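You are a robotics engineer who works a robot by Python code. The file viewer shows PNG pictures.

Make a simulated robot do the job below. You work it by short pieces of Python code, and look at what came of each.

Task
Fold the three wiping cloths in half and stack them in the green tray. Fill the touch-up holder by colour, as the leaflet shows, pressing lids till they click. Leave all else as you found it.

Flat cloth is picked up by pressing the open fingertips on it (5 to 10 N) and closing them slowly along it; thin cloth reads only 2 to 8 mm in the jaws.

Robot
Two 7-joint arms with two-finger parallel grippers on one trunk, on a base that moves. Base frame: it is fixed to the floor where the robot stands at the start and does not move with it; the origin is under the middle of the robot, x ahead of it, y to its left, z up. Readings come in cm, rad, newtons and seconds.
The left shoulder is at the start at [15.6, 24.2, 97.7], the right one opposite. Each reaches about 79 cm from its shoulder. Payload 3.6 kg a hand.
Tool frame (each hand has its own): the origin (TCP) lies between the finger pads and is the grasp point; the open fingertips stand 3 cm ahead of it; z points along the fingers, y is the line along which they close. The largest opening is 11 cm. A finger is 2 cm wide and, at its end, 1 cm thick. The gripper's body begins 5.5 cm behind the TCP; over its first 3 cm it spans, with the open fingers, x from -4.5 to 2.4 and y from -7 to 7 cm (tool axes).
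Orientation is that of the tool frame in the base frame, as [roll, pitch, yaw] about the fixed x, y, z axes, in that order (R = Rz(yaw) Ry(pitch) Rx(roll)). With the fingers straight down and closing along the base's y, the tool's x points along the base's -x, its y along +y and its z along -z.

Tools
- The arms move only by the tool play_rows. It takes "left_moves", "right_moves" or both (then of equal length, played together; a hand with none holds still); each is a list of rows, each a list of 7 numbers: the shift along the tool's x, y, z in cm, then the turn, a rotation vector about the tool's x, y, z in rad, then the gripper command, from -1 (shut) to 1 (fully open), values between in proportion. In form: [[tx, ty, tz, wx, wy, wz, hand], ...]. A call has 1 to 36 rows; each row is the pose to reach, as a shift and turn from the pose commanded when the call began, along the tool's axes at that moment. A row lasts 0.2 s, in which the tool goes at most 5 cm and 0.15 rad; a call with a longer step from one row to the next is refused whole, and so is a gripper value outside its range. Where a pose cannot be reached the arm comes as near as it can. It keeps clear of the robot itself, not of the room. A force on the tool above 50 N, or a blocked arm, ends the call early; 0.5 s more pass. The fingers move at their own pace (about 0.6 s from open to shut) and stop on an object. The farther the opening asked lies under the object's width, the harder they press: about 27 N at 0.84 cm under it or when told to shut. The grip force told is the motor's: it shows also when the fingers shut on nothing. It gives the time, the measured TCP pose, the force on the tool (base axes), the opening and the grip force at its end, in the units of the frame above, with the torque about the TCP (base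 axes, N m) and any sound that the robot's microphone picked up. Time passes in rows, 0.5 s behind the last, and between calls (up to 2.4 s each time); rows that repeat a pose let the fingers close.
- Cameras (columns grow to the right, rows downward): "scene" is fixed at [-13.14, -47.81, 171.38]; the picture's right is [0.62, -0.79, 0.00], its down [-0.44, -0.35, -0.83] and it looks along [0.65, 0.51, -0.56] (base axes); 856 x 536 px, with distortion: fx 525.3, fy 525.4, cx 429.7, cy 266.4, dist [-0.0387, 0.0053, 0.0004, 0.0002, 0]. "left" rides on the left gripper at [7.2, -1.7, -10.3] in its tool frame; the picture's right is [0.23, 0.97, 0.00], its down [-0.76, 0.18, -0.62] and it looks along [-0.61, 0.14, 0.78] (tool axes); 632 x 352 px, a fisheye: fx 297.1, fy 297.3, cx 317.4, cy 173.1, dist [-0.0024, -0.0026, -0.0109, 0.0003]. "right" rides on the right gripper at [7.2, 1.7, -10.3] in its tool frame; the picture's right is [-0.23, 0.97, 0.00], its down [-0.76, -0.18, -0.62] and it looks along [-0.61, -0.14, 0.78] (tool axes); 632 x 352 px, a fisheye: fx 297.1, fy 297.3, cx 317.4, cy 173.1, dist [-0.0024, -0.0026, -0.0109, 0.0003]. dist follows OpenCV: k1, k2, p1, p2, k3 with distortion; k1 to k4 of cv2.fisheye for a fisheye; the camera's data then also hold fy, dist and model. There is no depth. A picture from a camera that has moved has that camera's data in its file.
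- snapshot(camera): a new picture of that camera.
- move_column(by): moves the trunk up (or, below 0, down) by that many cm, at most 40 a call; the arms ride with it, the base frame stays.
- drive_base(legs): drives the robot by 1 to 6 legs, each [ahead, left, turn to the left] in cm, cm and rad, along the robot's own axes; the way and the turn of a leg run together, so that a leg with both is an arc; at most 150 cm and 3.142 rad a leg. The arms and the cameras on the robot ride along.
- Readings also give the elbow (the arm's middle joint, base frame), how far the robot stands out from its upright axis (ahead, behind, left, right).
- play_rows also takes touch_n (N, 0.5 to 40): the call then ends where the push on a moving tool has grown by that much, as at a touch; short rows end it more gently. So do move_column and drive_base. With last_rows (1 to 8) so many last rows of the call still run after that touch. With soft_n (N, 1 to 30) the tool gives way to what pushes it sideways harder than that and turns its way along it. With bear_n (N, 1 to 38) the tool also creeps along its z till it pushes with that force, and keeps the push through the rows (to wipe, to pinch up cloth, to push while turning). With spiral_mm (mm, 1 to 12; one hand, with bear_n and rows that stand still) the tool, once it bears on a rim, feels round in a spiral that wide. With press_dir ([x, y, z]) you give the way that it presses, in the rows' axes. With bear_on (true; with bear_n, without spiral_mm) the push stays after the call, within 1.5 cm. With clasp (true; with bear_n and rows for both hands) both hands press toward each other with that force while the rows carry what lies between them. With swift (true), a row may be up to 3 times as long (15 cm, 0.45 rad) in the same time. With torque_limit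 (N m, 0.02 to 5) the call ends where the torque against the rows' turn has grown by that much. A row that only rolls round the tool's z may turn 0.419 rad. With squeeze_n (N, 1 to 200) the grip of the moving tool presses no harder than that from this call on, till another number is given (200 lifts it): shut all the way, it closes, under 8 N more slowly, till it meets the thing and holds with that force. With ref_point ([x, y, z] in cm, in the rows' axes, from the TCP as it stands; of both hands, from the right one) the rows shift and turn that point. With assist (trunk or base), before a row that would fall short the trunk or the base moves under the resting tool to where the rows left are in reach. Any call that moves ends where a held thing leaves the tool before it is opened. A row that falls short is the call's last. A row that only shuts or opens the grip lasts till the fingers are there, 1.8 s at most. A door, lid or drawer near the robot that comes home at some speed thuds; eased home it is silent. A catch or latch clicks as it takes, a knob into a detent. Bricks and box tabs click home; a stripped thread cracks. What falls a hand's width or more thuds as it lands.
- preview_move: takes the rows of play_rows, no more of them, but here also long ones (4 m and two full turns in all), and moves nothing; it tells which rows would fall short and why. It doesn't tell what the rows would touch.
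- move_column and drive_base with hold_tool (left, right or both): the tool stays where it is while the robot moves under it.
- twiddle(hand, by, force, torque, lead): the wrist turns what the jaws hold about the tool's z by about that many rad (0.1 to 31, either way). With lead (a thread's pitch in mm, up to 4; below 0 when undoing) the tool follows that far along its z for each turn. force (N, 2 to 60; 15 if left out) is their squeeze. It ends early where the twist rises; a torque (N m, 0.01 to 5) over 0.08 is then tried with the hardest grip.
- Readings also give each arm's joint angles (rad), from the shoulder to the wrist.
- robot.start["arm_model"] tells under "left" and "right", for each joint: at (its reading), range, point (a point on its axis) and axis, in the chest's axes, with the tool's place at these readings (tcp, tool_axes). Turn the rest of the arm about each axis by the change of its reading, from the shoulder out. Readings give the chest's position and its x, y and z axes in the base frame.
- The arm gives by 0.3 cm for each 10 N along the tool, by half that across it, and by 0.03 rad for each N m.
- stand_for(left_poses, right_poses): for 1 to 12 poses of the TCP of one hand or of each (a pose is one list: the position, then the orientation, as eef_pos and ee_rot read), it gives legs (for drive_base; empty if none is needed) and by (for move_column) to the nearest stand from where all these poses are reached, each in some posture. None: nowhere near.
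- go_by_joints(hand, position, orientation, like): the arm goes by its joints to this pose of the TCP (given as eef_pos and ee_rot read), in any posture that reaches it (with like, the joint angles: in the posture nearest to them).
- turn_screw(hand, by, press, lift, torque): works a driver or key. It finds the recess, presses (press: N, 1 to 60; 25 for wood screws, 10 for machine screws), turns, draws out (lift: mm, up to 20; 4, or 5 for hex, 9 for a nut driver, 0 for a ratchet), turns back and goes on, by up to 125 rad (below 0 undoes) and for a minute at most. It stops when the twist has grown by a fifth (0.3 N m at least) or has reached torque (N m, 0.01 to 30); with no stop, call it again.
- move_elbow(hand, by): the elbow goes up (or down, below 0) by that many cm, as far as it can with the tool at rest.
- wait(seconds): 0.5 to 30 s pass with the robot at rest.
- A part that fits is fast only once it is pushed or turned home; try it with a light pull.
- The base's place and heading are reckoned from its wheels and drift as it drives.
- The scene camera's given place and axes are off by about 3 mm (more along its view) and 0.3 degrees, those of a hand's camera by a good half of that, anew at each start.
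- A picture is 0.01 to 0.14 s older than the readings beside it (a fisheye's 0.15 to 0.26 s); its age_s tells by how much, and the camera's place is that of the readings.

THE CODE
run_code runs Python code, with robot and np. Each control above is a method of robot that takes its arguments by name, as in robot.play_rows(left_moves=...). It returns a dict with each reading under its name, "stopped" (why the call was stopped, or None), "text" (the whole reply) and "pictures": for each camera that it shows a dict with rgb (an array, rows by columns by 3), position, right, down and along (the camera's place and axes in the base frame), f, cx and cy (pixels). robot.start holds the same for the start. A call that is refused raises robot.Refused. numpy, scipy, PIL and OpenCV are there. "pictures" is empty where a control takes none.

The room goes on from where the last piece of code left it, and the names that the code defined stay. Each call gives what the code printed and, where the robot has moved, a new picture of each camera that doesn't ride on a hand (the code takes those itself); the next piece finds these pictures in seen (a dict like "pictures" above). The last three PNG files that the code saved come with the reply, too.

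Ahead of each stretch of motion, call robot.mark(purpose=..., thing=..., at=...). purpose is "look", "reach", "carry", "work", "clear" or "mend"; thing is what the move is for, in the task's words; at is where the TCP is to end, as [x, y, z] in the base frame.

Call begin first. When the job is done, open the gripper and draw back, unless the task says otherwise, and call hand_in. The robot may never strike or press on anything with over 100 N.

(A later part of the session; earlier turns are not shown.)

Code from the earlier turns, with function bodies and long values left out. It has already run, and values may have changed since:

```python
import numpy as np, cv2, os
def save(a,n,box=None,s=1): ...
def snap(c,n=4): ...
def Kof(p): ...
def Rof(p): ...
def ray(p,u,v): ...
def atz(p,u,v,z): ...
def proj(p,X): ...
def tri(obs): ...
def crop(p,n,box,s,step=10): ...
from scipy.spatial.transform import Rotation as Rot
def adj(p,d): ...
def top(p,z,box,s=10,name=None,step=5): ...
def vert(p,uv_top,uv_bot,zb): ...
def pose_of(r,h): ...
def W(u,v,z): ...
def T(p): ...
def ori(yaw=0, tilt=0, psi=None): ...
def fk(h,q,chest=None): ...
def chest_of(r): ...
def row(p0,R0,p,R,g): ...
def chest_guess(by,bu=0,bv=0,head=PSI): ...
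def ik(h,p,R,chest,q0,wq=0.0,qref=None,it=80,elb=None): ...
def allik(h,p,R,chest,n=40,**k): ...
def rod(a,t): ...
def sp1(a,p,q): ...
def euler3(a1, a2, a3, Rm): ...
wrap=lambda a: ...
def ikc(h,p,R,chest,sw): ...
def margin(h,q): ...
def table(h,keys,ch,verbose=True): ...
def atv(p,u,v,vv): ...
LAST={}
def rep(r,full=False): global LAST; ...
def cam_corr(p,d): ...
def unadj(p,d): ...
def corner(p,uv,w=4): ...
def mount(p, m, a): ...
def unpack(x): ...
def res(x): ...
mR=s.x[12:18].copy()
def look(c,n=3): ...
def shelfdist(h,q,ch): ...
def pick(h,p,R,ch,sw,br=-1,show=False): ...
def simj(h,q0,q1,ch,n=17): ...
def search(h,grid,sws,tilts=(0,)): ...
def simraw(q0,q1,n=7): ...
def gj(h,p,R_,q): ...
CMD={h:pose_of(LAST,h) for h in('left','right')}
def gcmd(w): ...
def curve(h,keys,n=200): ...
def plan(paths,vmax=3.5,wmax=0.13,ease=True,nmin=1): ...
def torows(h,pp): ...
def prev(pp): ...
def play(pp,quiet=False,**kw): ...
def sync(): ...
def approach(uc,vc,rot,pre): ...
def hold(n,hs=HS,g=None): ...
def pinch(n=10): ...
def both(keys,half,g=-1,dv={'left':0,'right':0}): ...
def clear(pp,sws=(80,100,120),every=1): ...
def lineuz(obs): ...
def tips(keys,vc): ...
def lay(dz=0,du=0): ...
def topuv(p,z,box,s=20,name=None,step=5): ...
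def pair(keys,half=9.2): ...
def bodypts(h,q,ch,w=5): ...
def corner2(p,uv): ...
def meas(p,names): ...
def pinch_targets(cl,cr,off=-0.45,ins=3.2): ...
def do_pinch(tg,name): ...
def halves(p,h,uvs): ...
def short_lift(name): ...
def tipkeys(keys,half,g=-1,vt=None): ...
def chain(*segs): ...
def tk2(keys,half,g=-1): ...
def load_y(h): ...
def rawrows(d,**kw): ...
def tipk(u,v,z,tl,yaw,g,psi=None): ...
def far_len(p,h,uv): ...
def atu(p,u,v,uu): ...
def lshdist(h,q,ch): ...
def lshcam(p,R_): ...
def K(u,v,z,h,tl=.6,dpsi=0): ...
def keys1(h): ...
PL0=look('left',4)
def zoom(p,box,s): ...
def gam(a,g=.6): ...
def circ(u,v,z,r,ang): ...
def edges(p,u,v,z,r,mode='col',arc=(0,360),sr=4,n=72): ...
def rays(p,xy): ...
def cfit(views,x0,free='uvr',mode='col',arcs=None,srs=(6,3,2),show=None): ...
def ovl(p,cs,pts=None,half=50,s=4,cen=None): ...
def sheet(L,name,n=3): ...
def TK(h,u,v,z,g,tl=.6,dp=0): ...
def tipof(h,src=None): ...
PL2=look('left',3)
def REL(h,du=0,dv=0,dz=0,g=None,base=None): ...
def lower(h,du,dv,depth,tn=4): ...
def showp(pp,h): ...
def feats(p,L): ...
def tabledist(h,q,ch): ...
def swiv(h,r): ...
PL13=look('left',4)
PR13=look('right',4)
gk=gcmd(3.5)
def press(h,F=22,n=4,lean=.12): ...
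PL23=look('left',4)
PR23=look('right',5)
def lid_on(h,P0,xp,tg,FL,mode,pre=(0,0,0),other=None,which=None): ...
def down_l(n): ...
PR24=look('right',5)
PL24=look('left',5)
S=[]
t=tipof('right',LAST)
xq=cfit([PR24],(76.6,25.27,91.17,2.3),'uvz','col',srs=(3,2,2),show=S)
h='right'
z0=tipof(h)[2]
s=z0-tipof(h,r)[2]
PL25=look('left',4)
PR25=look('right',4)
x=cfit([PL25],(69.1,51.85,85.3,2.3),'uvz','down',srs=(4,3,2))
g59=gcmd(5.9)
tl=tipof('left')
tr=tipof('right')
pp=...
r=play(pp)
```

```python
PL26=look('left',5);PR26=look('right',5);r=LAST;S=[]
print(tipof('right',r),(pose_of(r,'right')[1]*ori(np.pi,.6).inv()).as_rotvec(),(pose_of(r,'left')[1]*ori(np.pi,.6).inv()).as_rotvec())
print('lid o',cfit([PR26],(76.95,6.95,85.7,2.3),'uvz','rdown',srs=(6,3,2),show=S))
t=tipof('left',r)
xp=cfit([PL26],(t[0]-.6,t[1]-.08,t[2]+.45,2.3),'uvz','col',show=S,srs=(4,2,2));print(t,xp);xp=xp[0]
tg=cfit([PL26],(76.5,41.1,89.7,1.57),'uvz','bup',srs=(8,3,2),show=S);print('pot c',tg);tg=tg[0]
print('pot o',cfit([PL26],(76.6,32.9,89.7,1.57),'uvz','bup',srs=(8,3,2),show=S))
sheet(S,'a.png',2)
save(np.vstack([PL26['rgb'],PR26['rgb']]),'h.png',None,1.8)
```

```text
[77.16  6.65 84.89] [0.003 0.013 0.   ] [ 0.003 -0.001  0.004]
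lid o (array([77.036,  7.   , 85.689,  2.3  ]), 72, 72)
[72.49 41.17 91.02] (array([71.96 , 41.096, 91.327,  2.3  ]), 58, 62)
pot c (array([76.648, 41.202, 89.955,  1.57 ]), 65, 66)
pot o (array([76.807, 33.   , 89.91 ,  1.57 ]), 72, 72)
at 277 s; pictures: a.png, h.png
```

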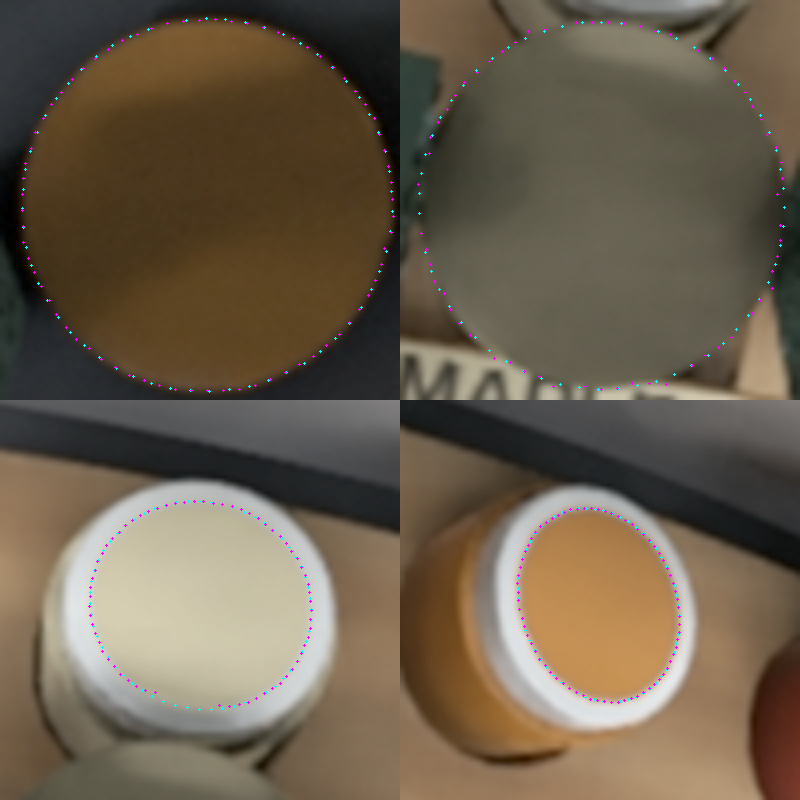

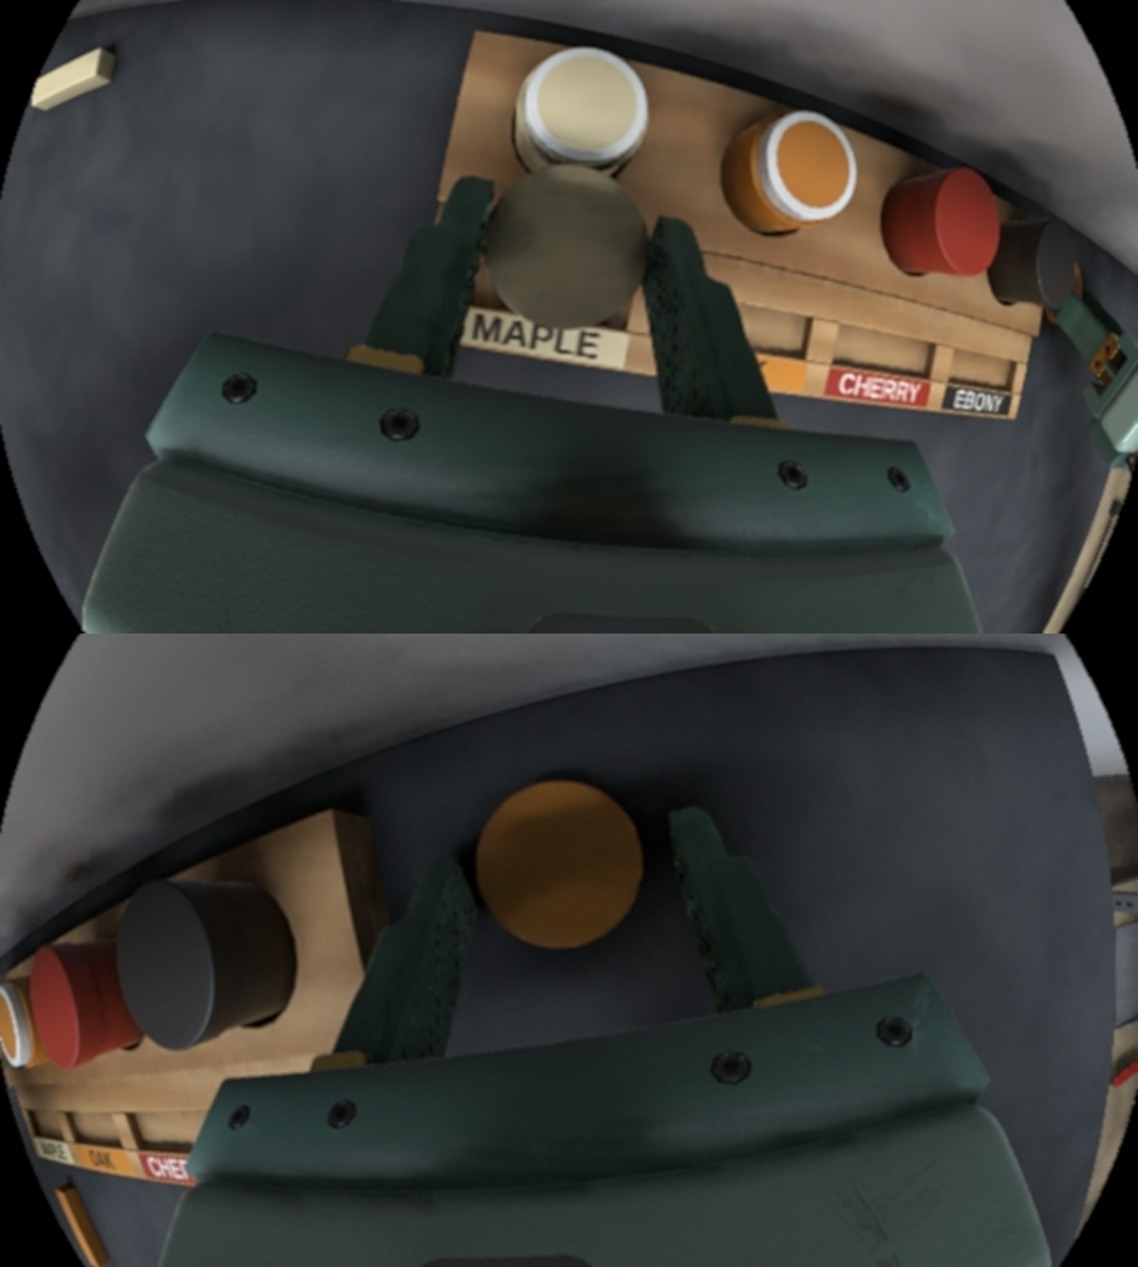

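```python
F0=feats(PL26,[('pot',(76.8,33,89.91))]);F0b=cfit([PL26],(76.9,24.8,90.05,2.3),'uvz','cold',srs=(5,3,2));print(F0b)
d=tg[:2]-xp[:2];print(d)
sync();t0=tipof('left')
pp=plan({'left':[REL('left',d[0]*.65,d[1]*.7,.08),REL('left',d[0],d[1],.03)]},vmax=1.6)
n=len(pp['left']);pp['right']=[REL('right',0,0,.35),REL('right',.2,.12,.4)]+[REL('right',.2,.12,.3)]*(n-2)
r=play(pp)
```

```text
(array([76.918, 24.713, 90.285,  2.3  ]), 59, 67)
[4.688 0.106]
t 278.6 stopped: None
   left joints allow a turn about the tool's z of : [1.222, -5.411]
   right joints allow a turn about the tool's z of : [5.76, -1.047]
  left uvz [75.56 41.21 93.46] F [0.2, 0.4, 0.0] w 4.5 g 27.0 q [ 1.552  0.412 -1.108  1.473  1.367 -1.829 -1.677] elb [ 46.31  62.03 101.21]
  right uvz [75.86  6.8  87.41] F [-0.5, -2.1, 1.2] w 5.87 g 0.0 q [ 1.279  0.515 -0.855  1.51   1.208 -1.766 -1.906] elb [43.13 -9.84 94.9 ]
at 279 s; pictures: scene
```

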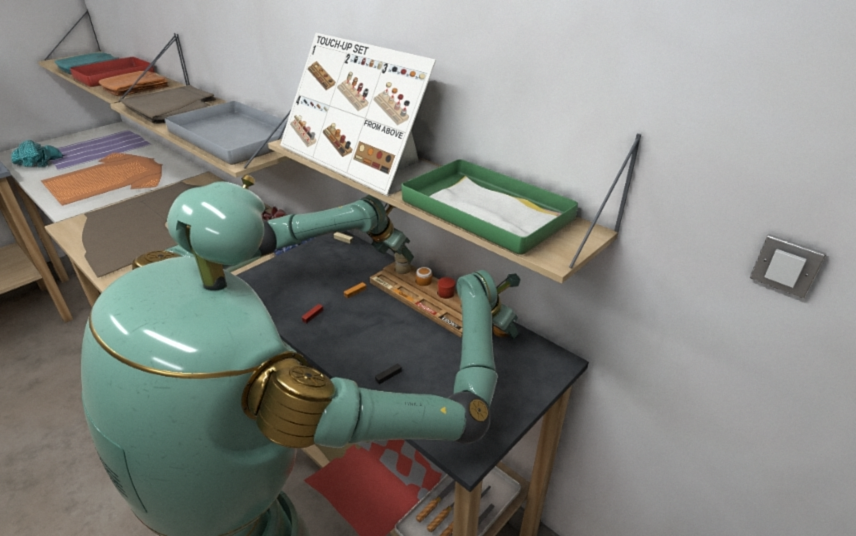

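```python
PL27=look('left',5);PR27=look('right',4);t=tipof('left',LAST)
xq=cfit([PL27],(*(xp[:3]+t-t0),2.3),'uvz','col',srs=(3,2,2));print(xq,xp[:3]+t-t0);xq=xq[0]
F1=feats(PL27,[(k,x) for k,x,_,_ in F0]);print(F0,F1,cfit([PL27],F0b[0],'uv','cold',srs=(4,2,2)),sep='\n')
co=tg[:2]+(F1[0][1]-F0[0][1])[:2]-xq[:2];print('corr',co)
print('lid o',cfit([PR27],(77.03,7,85.7,2.3),'uvz','rdown',srs=(6,3,2)),tipof('right',LAST),(pose_of(LAST,'right')[1]*ori(np.pi,.6).inv()).as_rotvec())
```

```text
(array([76.704, 41.173, 91.449,  2.3  ]), 57, 61) [76.73  41.146 91.297]
[('pot', array([76.807, 33.   , 89.91 ]), 72, 72)]
[('pot', array([76.751, 32.89 , 89.91 ]), 72, 72)]
(array([76.831, 24.589, 90.285,  2.3  ]), 45, 69)
corr [-0.112 -0.081]
lid o (array([77.042,  6.969, 85.721,  2.3  ]), 72, 72) [77.51  6.81 84.91] [ 0.003  0.015 -0.   ]
at 279 s; pictures: none, as the robot has not moved
```

```python
def seat(h,co,exp,which):
    sync();z0=tipof(h)[2]
    robot.mark(purpose='work',thing=which,at=[float(x) for x in REL(h,0,0,-exp-.1)[0]])
    r=play({h:[REL(h,co[0],co[1],-d) for d in [.05]+list(np.arange(.35,exp+.75,.22))]},touch_n=6)
    s=z0-tipof(h,r)[2];print('sank',round(s,2),'expected',round(exp,2))
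    if s>exp-.3: r=press(h)
    return r
r=seat('left',(-.12,-.08),1.1,'cream lid')
```

```text
off left 0.54 0.0
t 280.8 stopped: stopped in row 8 (left hand): the force on the tool changed by as much as was asked; the commanded pose now lies on the row's line, as far along as the tool got
   left joints allow a turn about the tool's z of : [1.222, -5.411]
   stopped in row 8 (left hand) : the force on the tool changed by as much as was asked; the commanded pose now lies on the row's line, as far along as the tool got
  left uvz [75.44 41.13 92.33] F [0.0, -0.4, 0.7] w 4.5 g 27.3 q [ 1.532  0.414 -1.117  1.478  1.342 -1.808 -1.679] elb [ 46.21  62.11 100.59]
  right uvz [75.86  6.8  87.41] F [-0.7, -2.4, 1.1] w 5.87 g 0.0 q [ 1.279  0.515 -0.855  1.51   1.21  -1.768 -1.906] elb [43.13 -9.84 94.9 ]
sank 1.13 expected 1.1
t 281.8 stopped: None
   left_mean force : [-0.64, -0.38, 12.92]
   right_mean force : [-0.48, -2.41, 1.01]
   left joints allow a turn about the tool's z of : [1.222, -5.411]
   heard : snap
  left uvz [75.41 41.09 92.14] F [-1.3, 0.0, 20.8] w 4.5 g 26.9 q [ 1.52   0.415 -1.117  1.484  1.314 -1.787 -1.682] elb [ 46.02  62.07 100.29]
  right uvz [75.71  6.74 87.51] F [-0.4, -2.4, 1.0] w 5.87 g 0.0 q [ 1.279  0.515 -0.855  1.51   1.208 -1.765 -1.908] elb [43.13 -9.84 94.9 ]
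sank 0.17 [77.15 41.1  89.69] torque [-0.02, -0.16, -0.01]
at 282 s; pictures: scene
```

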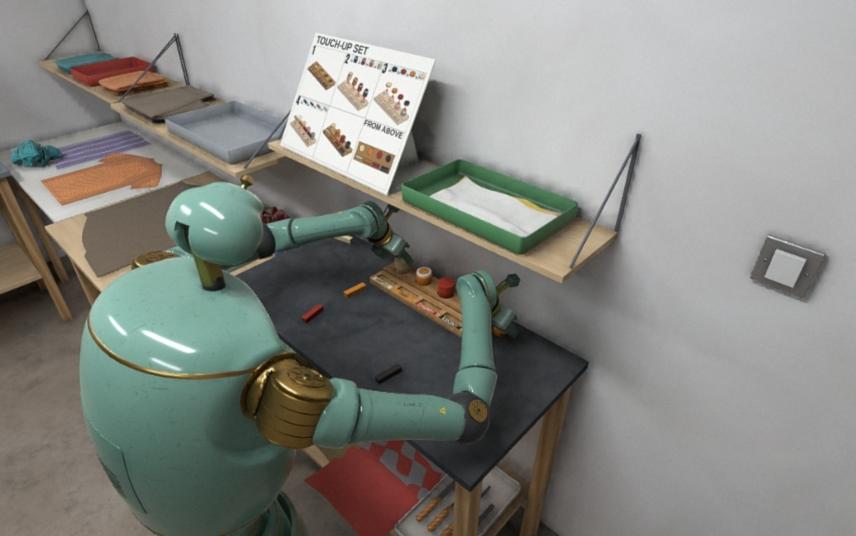

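```python
A=topuv(PL2,85.6,(74,83,62,74),50,step=1);B=topuv(PL26,85.6,(74,83,62,74),50,step=1);C=topuv(PL13,85.6,(74,83,62,74),50,step=1);D=topuv(PR13,86.2,(74,83,62,74),50,step=1)
save(np.vstack([np.hstack([A,B]),np.hstack([C,D])]),'a.png')
crop(PL2,'b.png',(65,40,175,105),10,10)
A=topuv(PL0,85.7,(66,74,28,46),60,step=1);B=topuv(PL23,85.7,(66,74,28,46),60,step=1)
save(np.vstack([A,B]),'c.png')
```

```text
at 282 s; pictures: a.png, b.png, c.png
```

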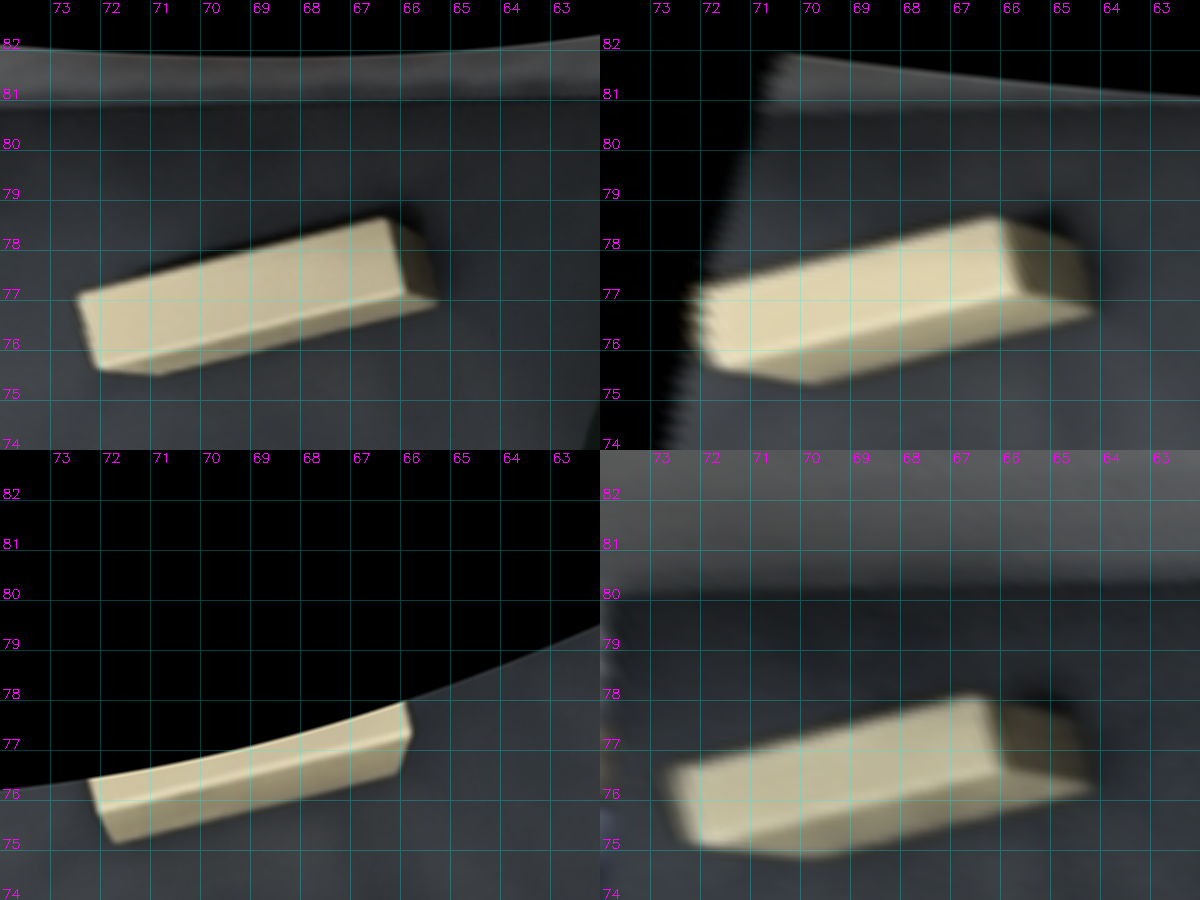

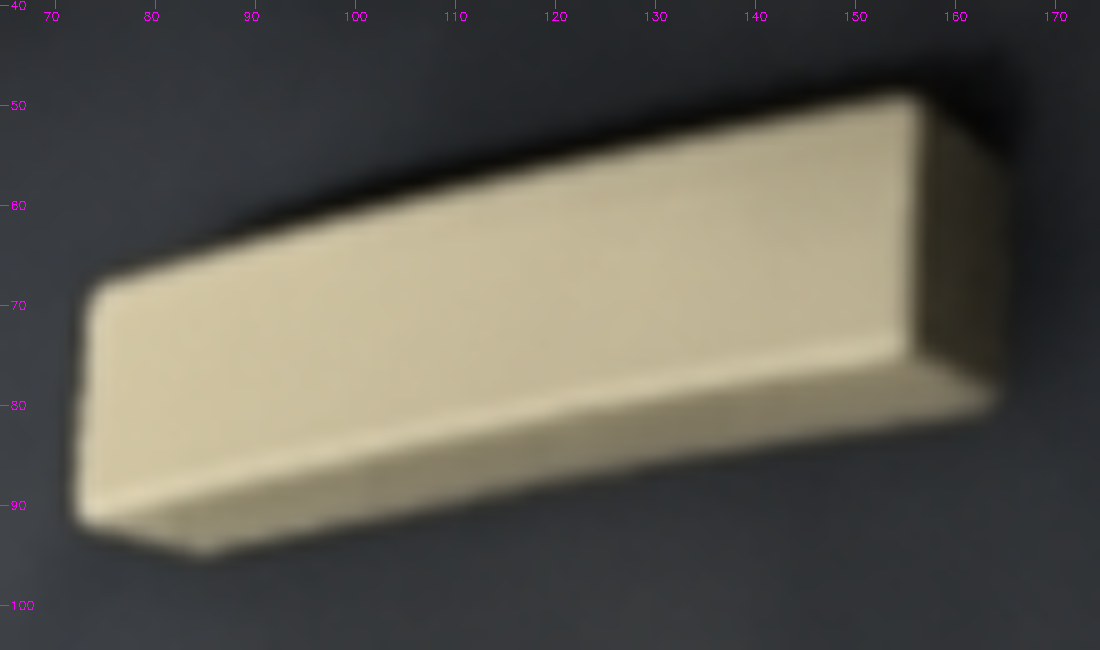

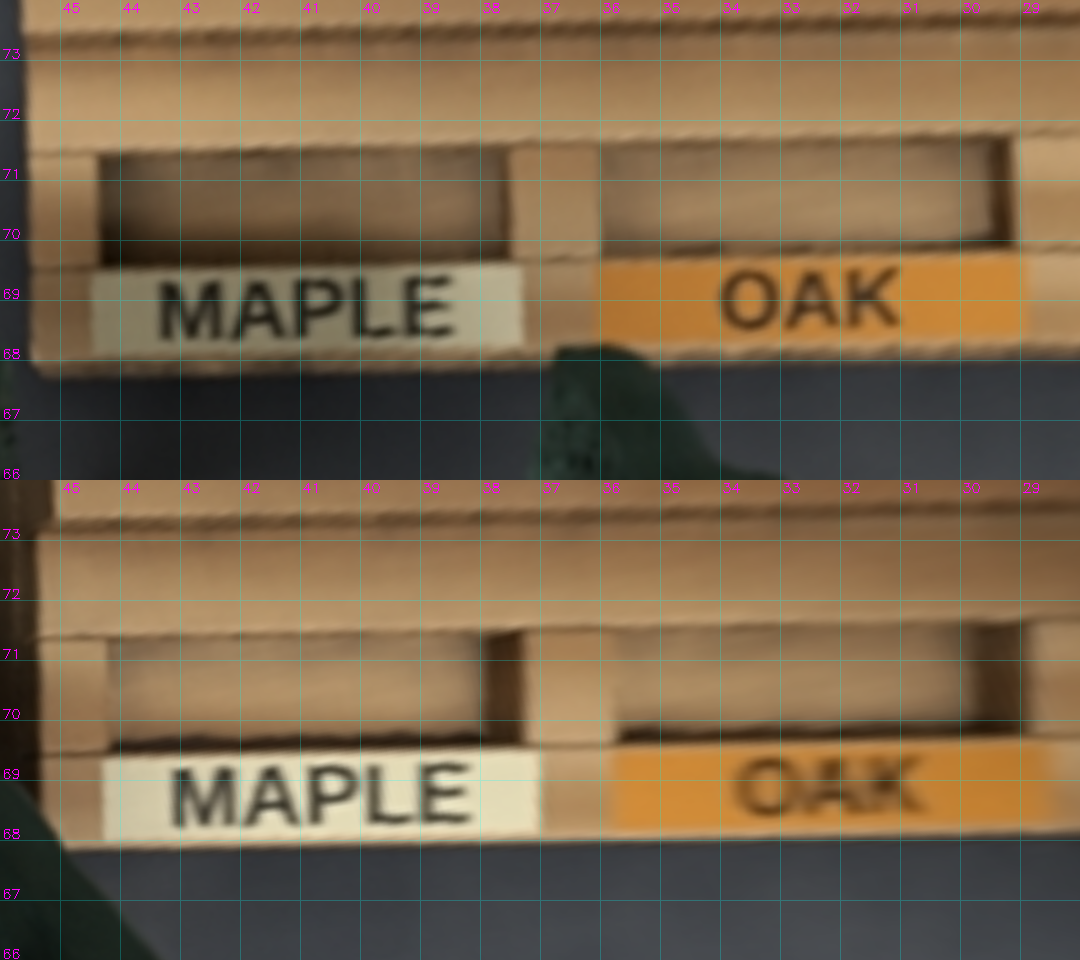

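```python
sync()
robot.mark(purpose='reach',thing='orange lid',at=[float(x) for x in CMD['right'][0]])
r=play({'right':[REL('right',0,0,.02,gk)]*3,'left':[REL('left',g=g59)]*3})
assert r['right_width']>4.2
sync();tl=tipof('left');tr=tipof('right');RO=CMD['right'][1];g8=gcmd(8.0)
def TR(h,u,v,z,R_,g): return (W(u,v,z)-R_.apply([0,0,3]),R_,g)
RO2=Rot.from_euler('z',.12)*RO
robot.mark(purpose='clear',thing='cream lid',at=[float(x) for x in TK('left',74.5,44,91.2,g59)[0]])
pp=plan({'left':[TK('left',tl[0]-1.2,tl[1],91.1,g59),TK('left',74.3,44,91.4,g59),TK('left',73.6,52,91,gcmd(6.8),dp=.07),TK('left',74.5,62,89.8,g8,dp=.17),TK('left',76.3,68,88.4,g8,dp=.24),TK('left',77.65,69.3,86.5,g8,dp=.242)],
        'right':[TR('right',tr[0],tr[1],86,RO,gk),TR('right',76.6,6.9,87.9,RO,gk),TR('right',73,8.8,89.9,RO,gk),TR('right',70.6,17,91.1,Rot.from_euler('z',.05)*RO,gk),TR('right',70.6,28.5,91.4,RO2,gk),TR('right',72.3,33.4,91.4,RO2,gk)]},vmax=3.2)
ch=chest_of(LAST)
print(len(pp['left']),prev(pp));clear(pp,(55,75));showp(pp,'left');showp(pp,'right')
print([min(lshdist('left',pick('left',p,R_,ch,sw),ch) for sw in (60,75,85)) for p,R_,g in pp['left'][-4:]])
robot.mark(purpose='carry',thing='orange lid',at=[float(x) for x in TR('right',76.7,33.4,89.8,RO2,gk)[0]])
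r=play(pp)
```

```text
t 284.5 stopped: None
   left_mean force : [-0.05, -0.09, 0.06]
   right_mean force : [-0.64, -2.26, 1.02]
   left joints allow a turn about the tool's z of : [1.222, -5.411]
   right joints allow a turn about the tool's z of : [5.76, -1.047]
  left uvz [75.46 41.08 92.14] F [0.4, -0.2, -0.1] w 5.89 g 0.0 q [ 1.529  0.414 -1.117  1.48   1.337 -1.803 -1.679] elb [ 46.1   62.09 100.5 ]
  right uvz [75.89  6.78 87.47] F [-0.7, -2.3, 0.9] w 4.46 g 27.0 q [ 1.281  0.515 -0.855  1.508  1.21  -1.768 -1.908] elb [43.12 -9.85 94.99]
14 every row is in reach
left [2.7, 2.3, 2.3, 2.5, 2.7, 3.0, 3.4, 3.8, 4.2, 4.5, 4.7, 4.0, 3.2, 2.8]
right [2.8, 3.5, 4.8, 4.0, 3.4, 3.0, 2.7, 2.6, 2.5, 2.4, 2.3, 2.2, 2.1, 2.1]
left [[76.2, 41.1, 90.9], [74.5, 43.3, 91.4], [74.1, 46.4, 91.3], [73.8, 49.6, 91.2], [73.5, 52.7, 91.0], [73.6, 55.9, 90.6], [74.0, 59.0, 90.3], [74.5, 61.8, 89.8], [74.9, 64.0, 89.5], [75.3, 65.7, 89.2], [75.8, 67.2, 88.8], [76.5, 68.3, 88.2], [77.3, 69.1, 87.0], [77.7, 69.3, 86.5]]
right [[77.5, 6.8, 85.7], [76.8, 6.9, 87.6], [75.5, 7.2, 88.7], [73.9, 8.0, 89.5], [72.8, 9.1, 90.0], [71.9, 11.1, 90.5], [71.2, 13.7, 90.8], [70.6, 16.8, 91.1], [70.4, 19.9, 91.2], [70.4, 23.1, 91.3], [70.5, 26.2, 91.4], [70.7, 29.3, 91.4], [71.8, 32.3, 91.4], [72.3, 33.4, 91.4]]
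[np.float64(7.3), np.float64(7.4), np.float64(7.9), np.float64(8.2)]
  off left 1.21 0.009
t 287.7 stopped: None
   left joints allow a turn about the tool's z of : [0.873, -6.283]
   right joints allow a turn about the tool's z of : [4.887, -1.571]
  left uvz [76.13 69.01 87.78] F [0.3, -0.1, 0.2] w 7.95 g 0.1 q [ 1.368  0.862 -0.958  1.353  1.309 -1.477 -2.089] elb [37.94 74.02 99.59]
  right uvz [70.53 33.26 93.88] F [-0.9, -2.5, 0.9] w 4.46 g 26.8 q [ 1.527 -0.045 -1.073  1.323  1.285 -2.026 -1.503] elb [ 48.03   7.56 100.02]
at 288 s; pictures: scene
```

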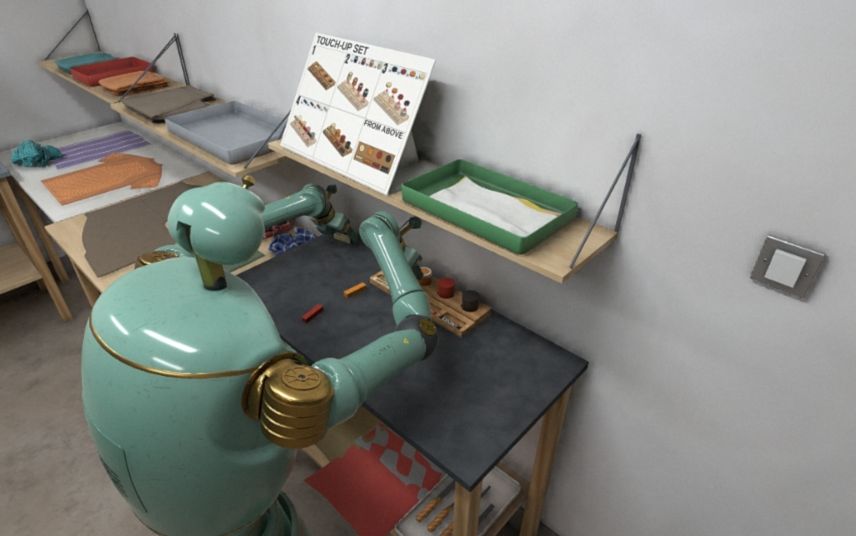

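```python
PL28=look('left',5);PR28=look('right',5);r=LAST;S=[]
t=tipof('right',r);print((pose_of(r,'right')[1]*RO2.inv()).as_rotvec())
xp=cfit([PR28],(t[0]-.48,t[1]+.1,t[2]+.75,2.3),'uvz','col',show=S,srs=(4,2,2));print(t,xp);xp=xp[0]
tg=cfit([PR28],(76.2,33.5,90.35,1.57),'uvz','bup',srs=(8,3,2),show=S);print('pot o',tg);tg=tg[0]
FA=cfit([PR28],(76.2,25.25,90.55,2.3),'uvz','cold',srs=(6,3,2),show=S);FB=cfit([PR28],(76.1,41.65,90.55,2.3),'uvz','col',srs=(4,3,2),show=S);print(FA,FB)
sheet(S,'a.png',2)
save(np.vstack([PL28['rgb'],PR28['rgb']]),'h.png',None,1.8)
save(topuv(PL28,85.7,(74,81,63,75),80,step=1),'b.png');print(tipof('left',r))
```

```text
[-0.003  0.002  0.001]
[72.17 33.45 91.38] (array([71.687, 33.56 , 92.038,  2.3  ]), 63, 66)
pot o (array([76.24 , 33.648, 90.304,  1.57 ]), 72, 72)
(array([76.394, 25.401, 90.526,  2.3  ]), 60, 62) (array([75.838, 41.762, 90.555,  2.3  ]), 69, 71)
[77.78 69.4  85.31]
at 288 s; pictures: a.png, h.png, b.png
```

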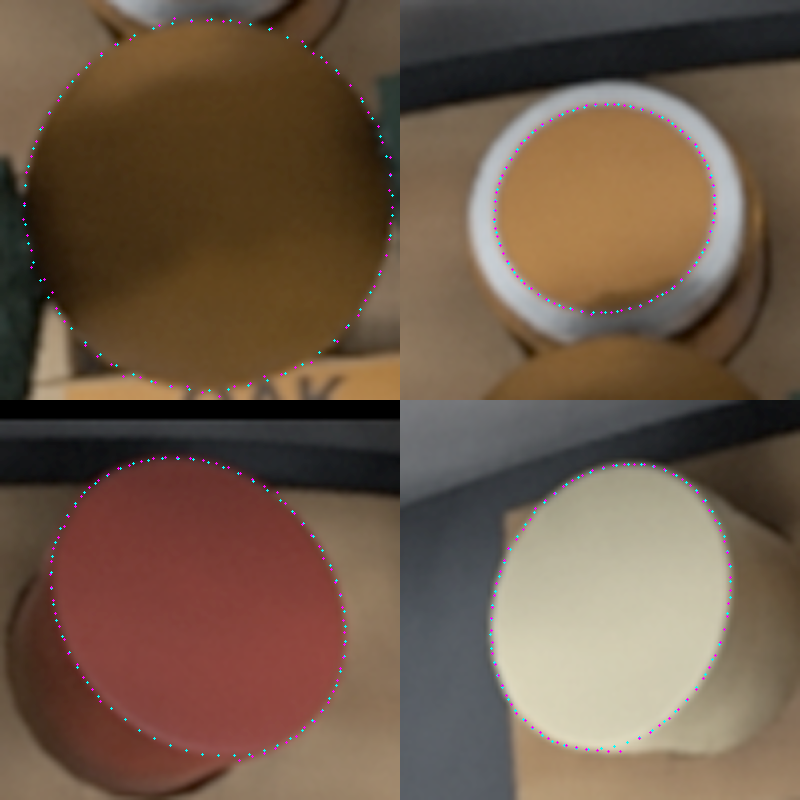

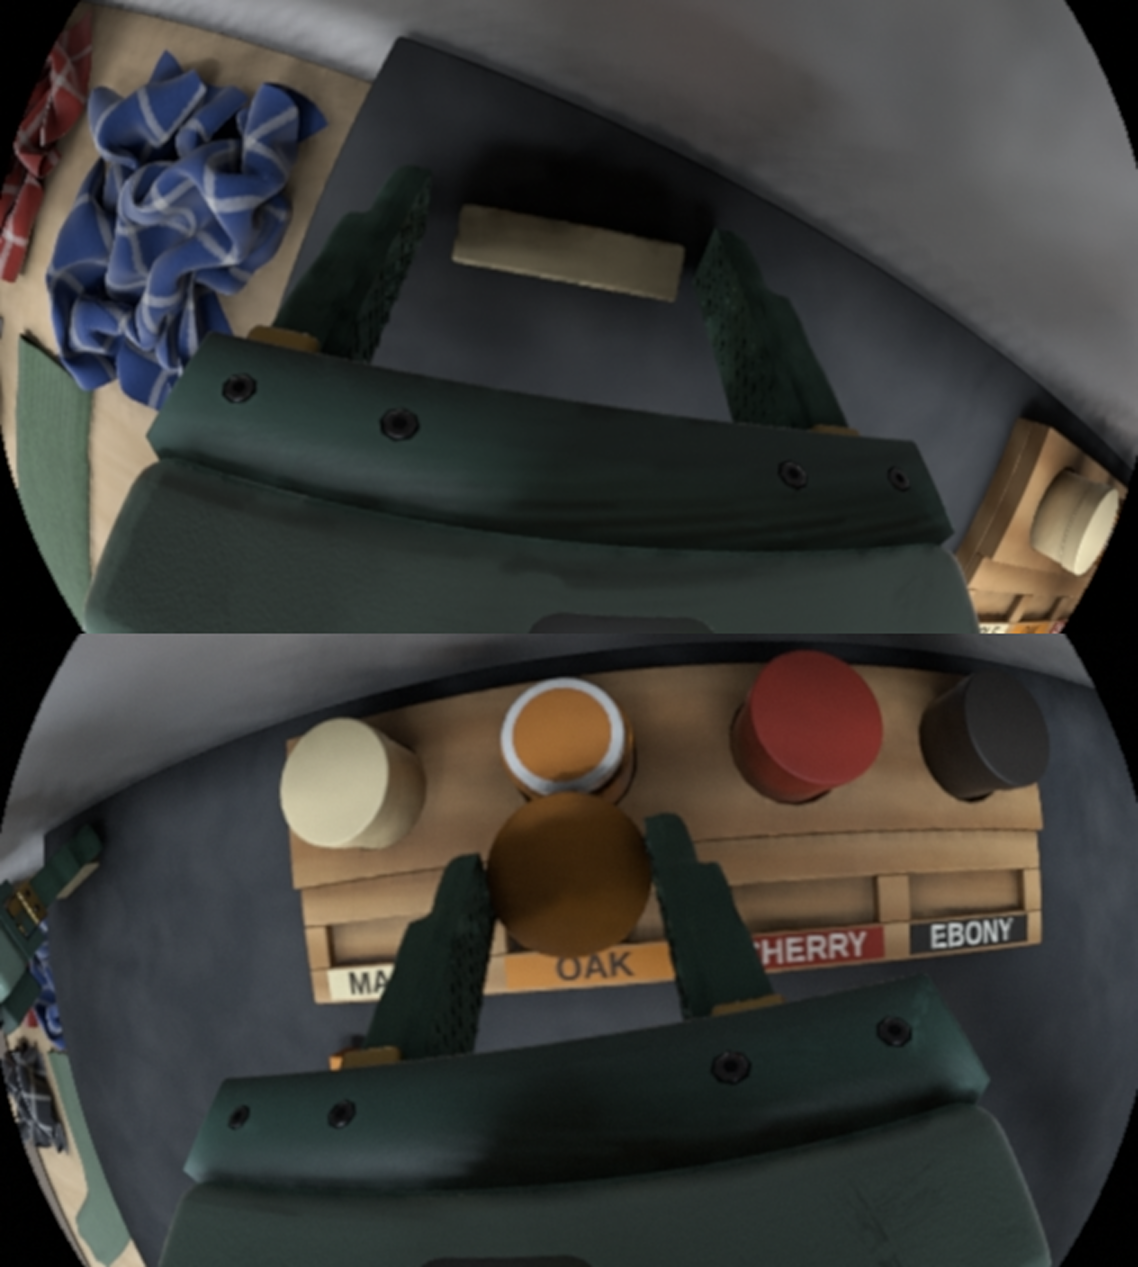

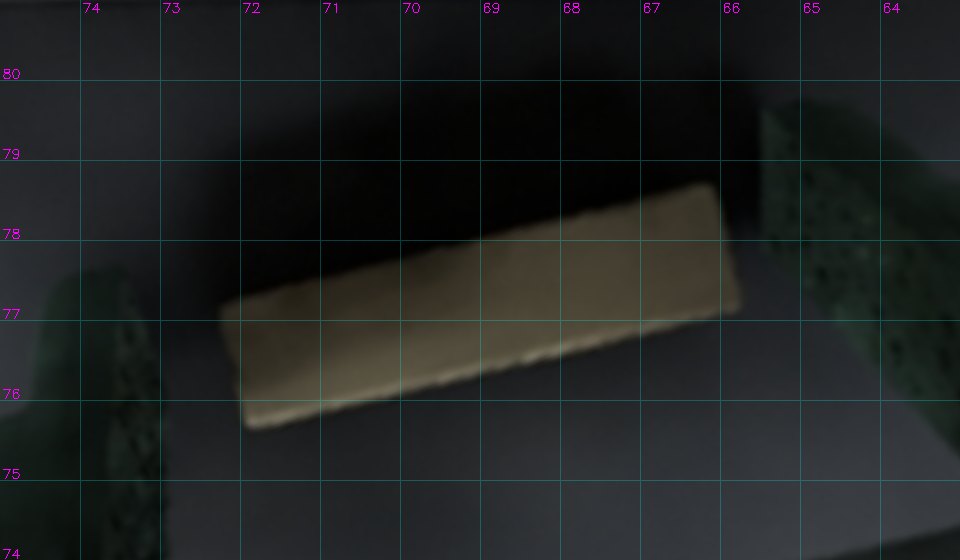

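```python
d=tg[:2]-xp[:2];print(d)
sync();t0=tipof('right')
pp=plan({'right':[REL('right',d[0]*.65,d[1]*.7,-.1),REL('right',d[0]-.08,d[1],-.35)]},vmax=1.6)
n=len(pp['right']);pp['left']=[REL('left',-.03,-.17,.3,gcmd(7.6))]*n
robot.mark(purpose='carry',thing='orange lid',at=[float(x) for x in pp['right'][-1][0]])
r=play(pp)
```

```text
[4.553 0.088]
t 289.0 stopped: None
   left joints allow a turn about the tool's z of : [0.873, -6.283]
   right joints allow a turn about the tool's z of : [5.061, -1.222]
  left uvz [76.14 68.79 88.11] F [-0.2, -0.2, 0.0] w 7.55 g 0.1 q [ 1.374  0.86  -0.958  1.358  1.314 -1.489 -2.082] elb [38.05 73.94 99.7 ]
  right uvz [75.13 33.27 93.58] F [-1.0, -2.2, 0.7] w 4.46 g 26.8 q [ 1.585 -0.108 -1.065  1.056  1.196 -1.822 -1.721] elb [ 48.05   9.56 101.91]
at 289 s; pictures: scene
```

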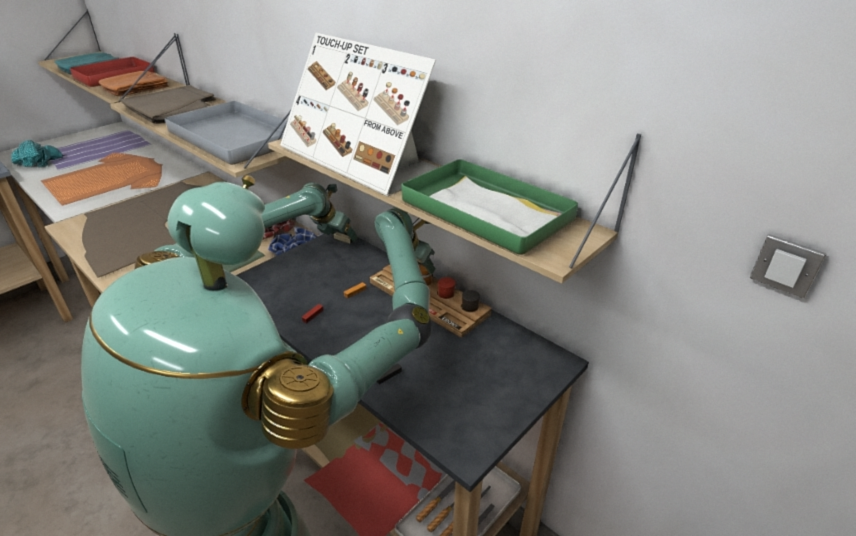

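```python
PR29=look('right',5);t=tipof('right',LAST);S=[]
xq=cfit([PR29],(*(xp[:3]+t-t0),2.3),'uvz','col',srs=(3,2,2),show=S);print(xq,xp[:3]+t-t0);xq=xq[0]
A1=cfit([PR29],FA[0],'uv','cold',srs=(4,2,2),show=S);B1=cfit([PR29],FB[0],'uv','col',srs=(3,2,2),show=S);print(A1,B1,A1[0]-FA[0],B1[0]-FB[0])
dr=((A1[0]-FA[0])+(B1[0]-FB[0]))/2
co=tg[:2]+dr[:2]-xq[:2];print('corr',co,tipof('left',LAST))
sheet(S,'a.png',3)
```

```text
(array([76.282, 33.579, 91.747,  2.3  ]), 60, 68) [76.287 33.58  91.738]
(array([76.558, 25.168, 90.526,  2.3  ]), 59, 62) (array([76.083, 41.624, 90.555,  2.3  ]), 70, 72) [ 0.164 -0.233  0.     0.   ] [ 0.245 -0.138  0.     0.   ]
corr [ 0.163 -0.116] [77.79 69.18 85.63]
at 289 s; pictures: a.png
```

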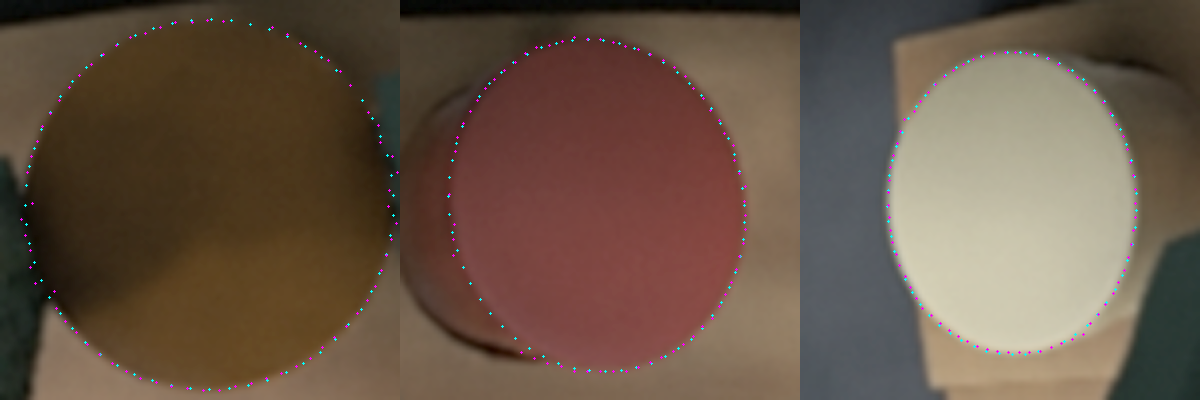

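```python
import time
for i in range(8):
    s=robot.snapshot(camera='right');p=mount(dict(s['pictures']['right']),mR,np.zeros(6))
    print(s['taken'] if i==0 else '',s['text'][:80] if i==0 else '',p['age_s'],T(p['position']),cfit([p],B1[0],'uv','col',srs=(3,2))[0][:2],cfit([p],A1[0],'uv','cold',srs=(3,2))[0][:2])
```

```text
taken 0.227 [ 75.7   31.71 106.26] [76.085 41.624] [76.565 25.166]
  0.227 [ 75.7   31.71 106.26] [76.082 41.623] [76.562 25.167]
  0.227 [ 75.7   31.71 106.26] [76.082 41.624] [76.563 25.161]
  0.227 [ 75.7   31.71 106.26] [76.082 41.623] [76.564 25.162]
  0.227 [ 75.7   31.71 106.26] [76.083 41.624] [76.565 25.161]
  0.227 [ 75.7   31.71 106.26] [76.083 41.624] [76.558 25.174]
  0.227 [ 75.7   31.71 106.26] [76.083 41.625] [76.557 25.172]
  0.227 [ 75.7   31.71 106.26] [76.083 41.625] [76.551 25.174]
at 289 s; pictures: none, as the robot has not moved
```

```python
sync()
robot.mark(purpose='work',thing='orange lid',at=[float(x) for x in REL('right',0,0,-1.25)[0]])
r=play({'right':[REL('right',0,-.1,-.2),REL('right',0,-.1,-.3)]})
PR30=look('right',4);t=tipof('right',r)
xq=cfit([PR30],(*(xp[:3]+t-t0),2.3),'uvz','col',srs=(3,2,2));print(xq,xp[:3]+t-t0);xq=xq[0]
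A1=cfit([PR30],FA[0],'uv','cold',srs=(4,2,2));B1=cfit([PR30],FB[0],'uv','col',srs=(3,2,2));print(A1,B1,A1[0]-FA[0],B1[0]-FB[0])
dr=((A1[0]-FA[0])+(B1[0]-FB[0]))/2
co=tg[:2]+dr[:2]-xq[:2];print('corr',co)
```

```text
t 289.7 stopped: None
   right joints allow a turn about the tool's z of : [5.061, -1.222]
  left uvz [76.14 68.79 88.11] F [0.2, -0.2, 0.0] w 7.55 g 0.1 q [ 1.374  0.86  -0.958  1.358  1.314 -1.489 -2.082] elb [38.05 73.94 99.7 ]
  right uvz [75.12 33.19 93.27] F [-0.9, -2.3, 0.7] w 4.46 g 27.1 q [ 1.578 -0.105 -1.068  1.061  1.192 -1.817 -1.721] elb [ 48.06   9.36 101.71]
(array([76.269, 33.479, 91.454,  2.3  ]), 58, 63) [76.287 33.5   91.428]
(array([76.373, 25.143, 90.526,  2.3  ]), 61, 63) (array([75.894, 41.516, 90.555,  2.3  ]), 72, 72) [-0.021 -0.258  0.     0.   ] [ 0.056 -0.246  0.     0.   ]
corr [-0.012 -0.083]
at 290 s; pictures: scene
```

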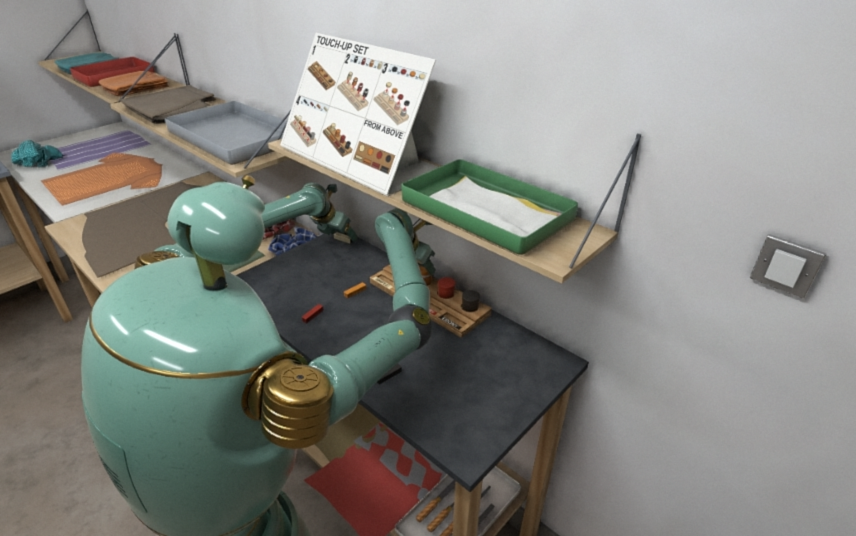

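```python
r=seat('right',(-.01,-.08),.83,'orange lid')
```

```text
off right 0.63 0.008
t 291.7 stopped: stopped in row 7 (right hand): the force on the tool changed by as much as was asked; the commanded pose now lies on the row's line, as far along as the tool got
   right joints allow a turn about the tool's z of : [5.061, -1.222]
   stopped in row 7 (right hand) : the force on the tool changed by as much as was asked; the commanded pose now lies on the row's line, as far along as the tool got
  left uvz [76.12 68.79 88.12] F [0.0, -0.1, -0.2] w 7.55 g 0.0 q [ 1.374  0.86  -0.958  1.358  1.314 -1.489 -2.082] elb [38.05 73.94 99.7 ]
  right uvz [75.1  33.09 92.45] F [-0.8, -2.3, 3.1] w 4.46 g 26.8 q [ 1.562 -0.098 -1.079  1.072  1.171 -1.798 -1.723] elb [ 47.98   9.17 101.1 ]
sank 0.81 expected 0.83
t 292.7 stopped: None
   left_mean force : [0.31, -0.09, 0.16]
   right_mean force : [-1.03, -3.2, 14.75]
   right joints allow a turn about the tool's z of : [5.061, -1.222]
   heard : snap
  left uvz [75.99 68.76 88.21] F [0.3, -0.1, 0.4] w 7.55 g 0.1 q [ 1.372  0.86  -0.958  1.358  1.312 -1.487 -2.082] elb [38.05 73.94 99.7 ]
  right uvz [75.05 33.11 92.28] F [-0.9, -2.7, 21.1] w 4.48 g 27.5 q [ 1.553 -0.093 -1.082  1.077  1.155 -1.78  -1.724] elb [ 47.89   9.03 100.91]
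sank 0.15 [76.74 33.33 89.81] torque [0.17, -0.3, 0.16]
at 293 s; pictures: scene
```

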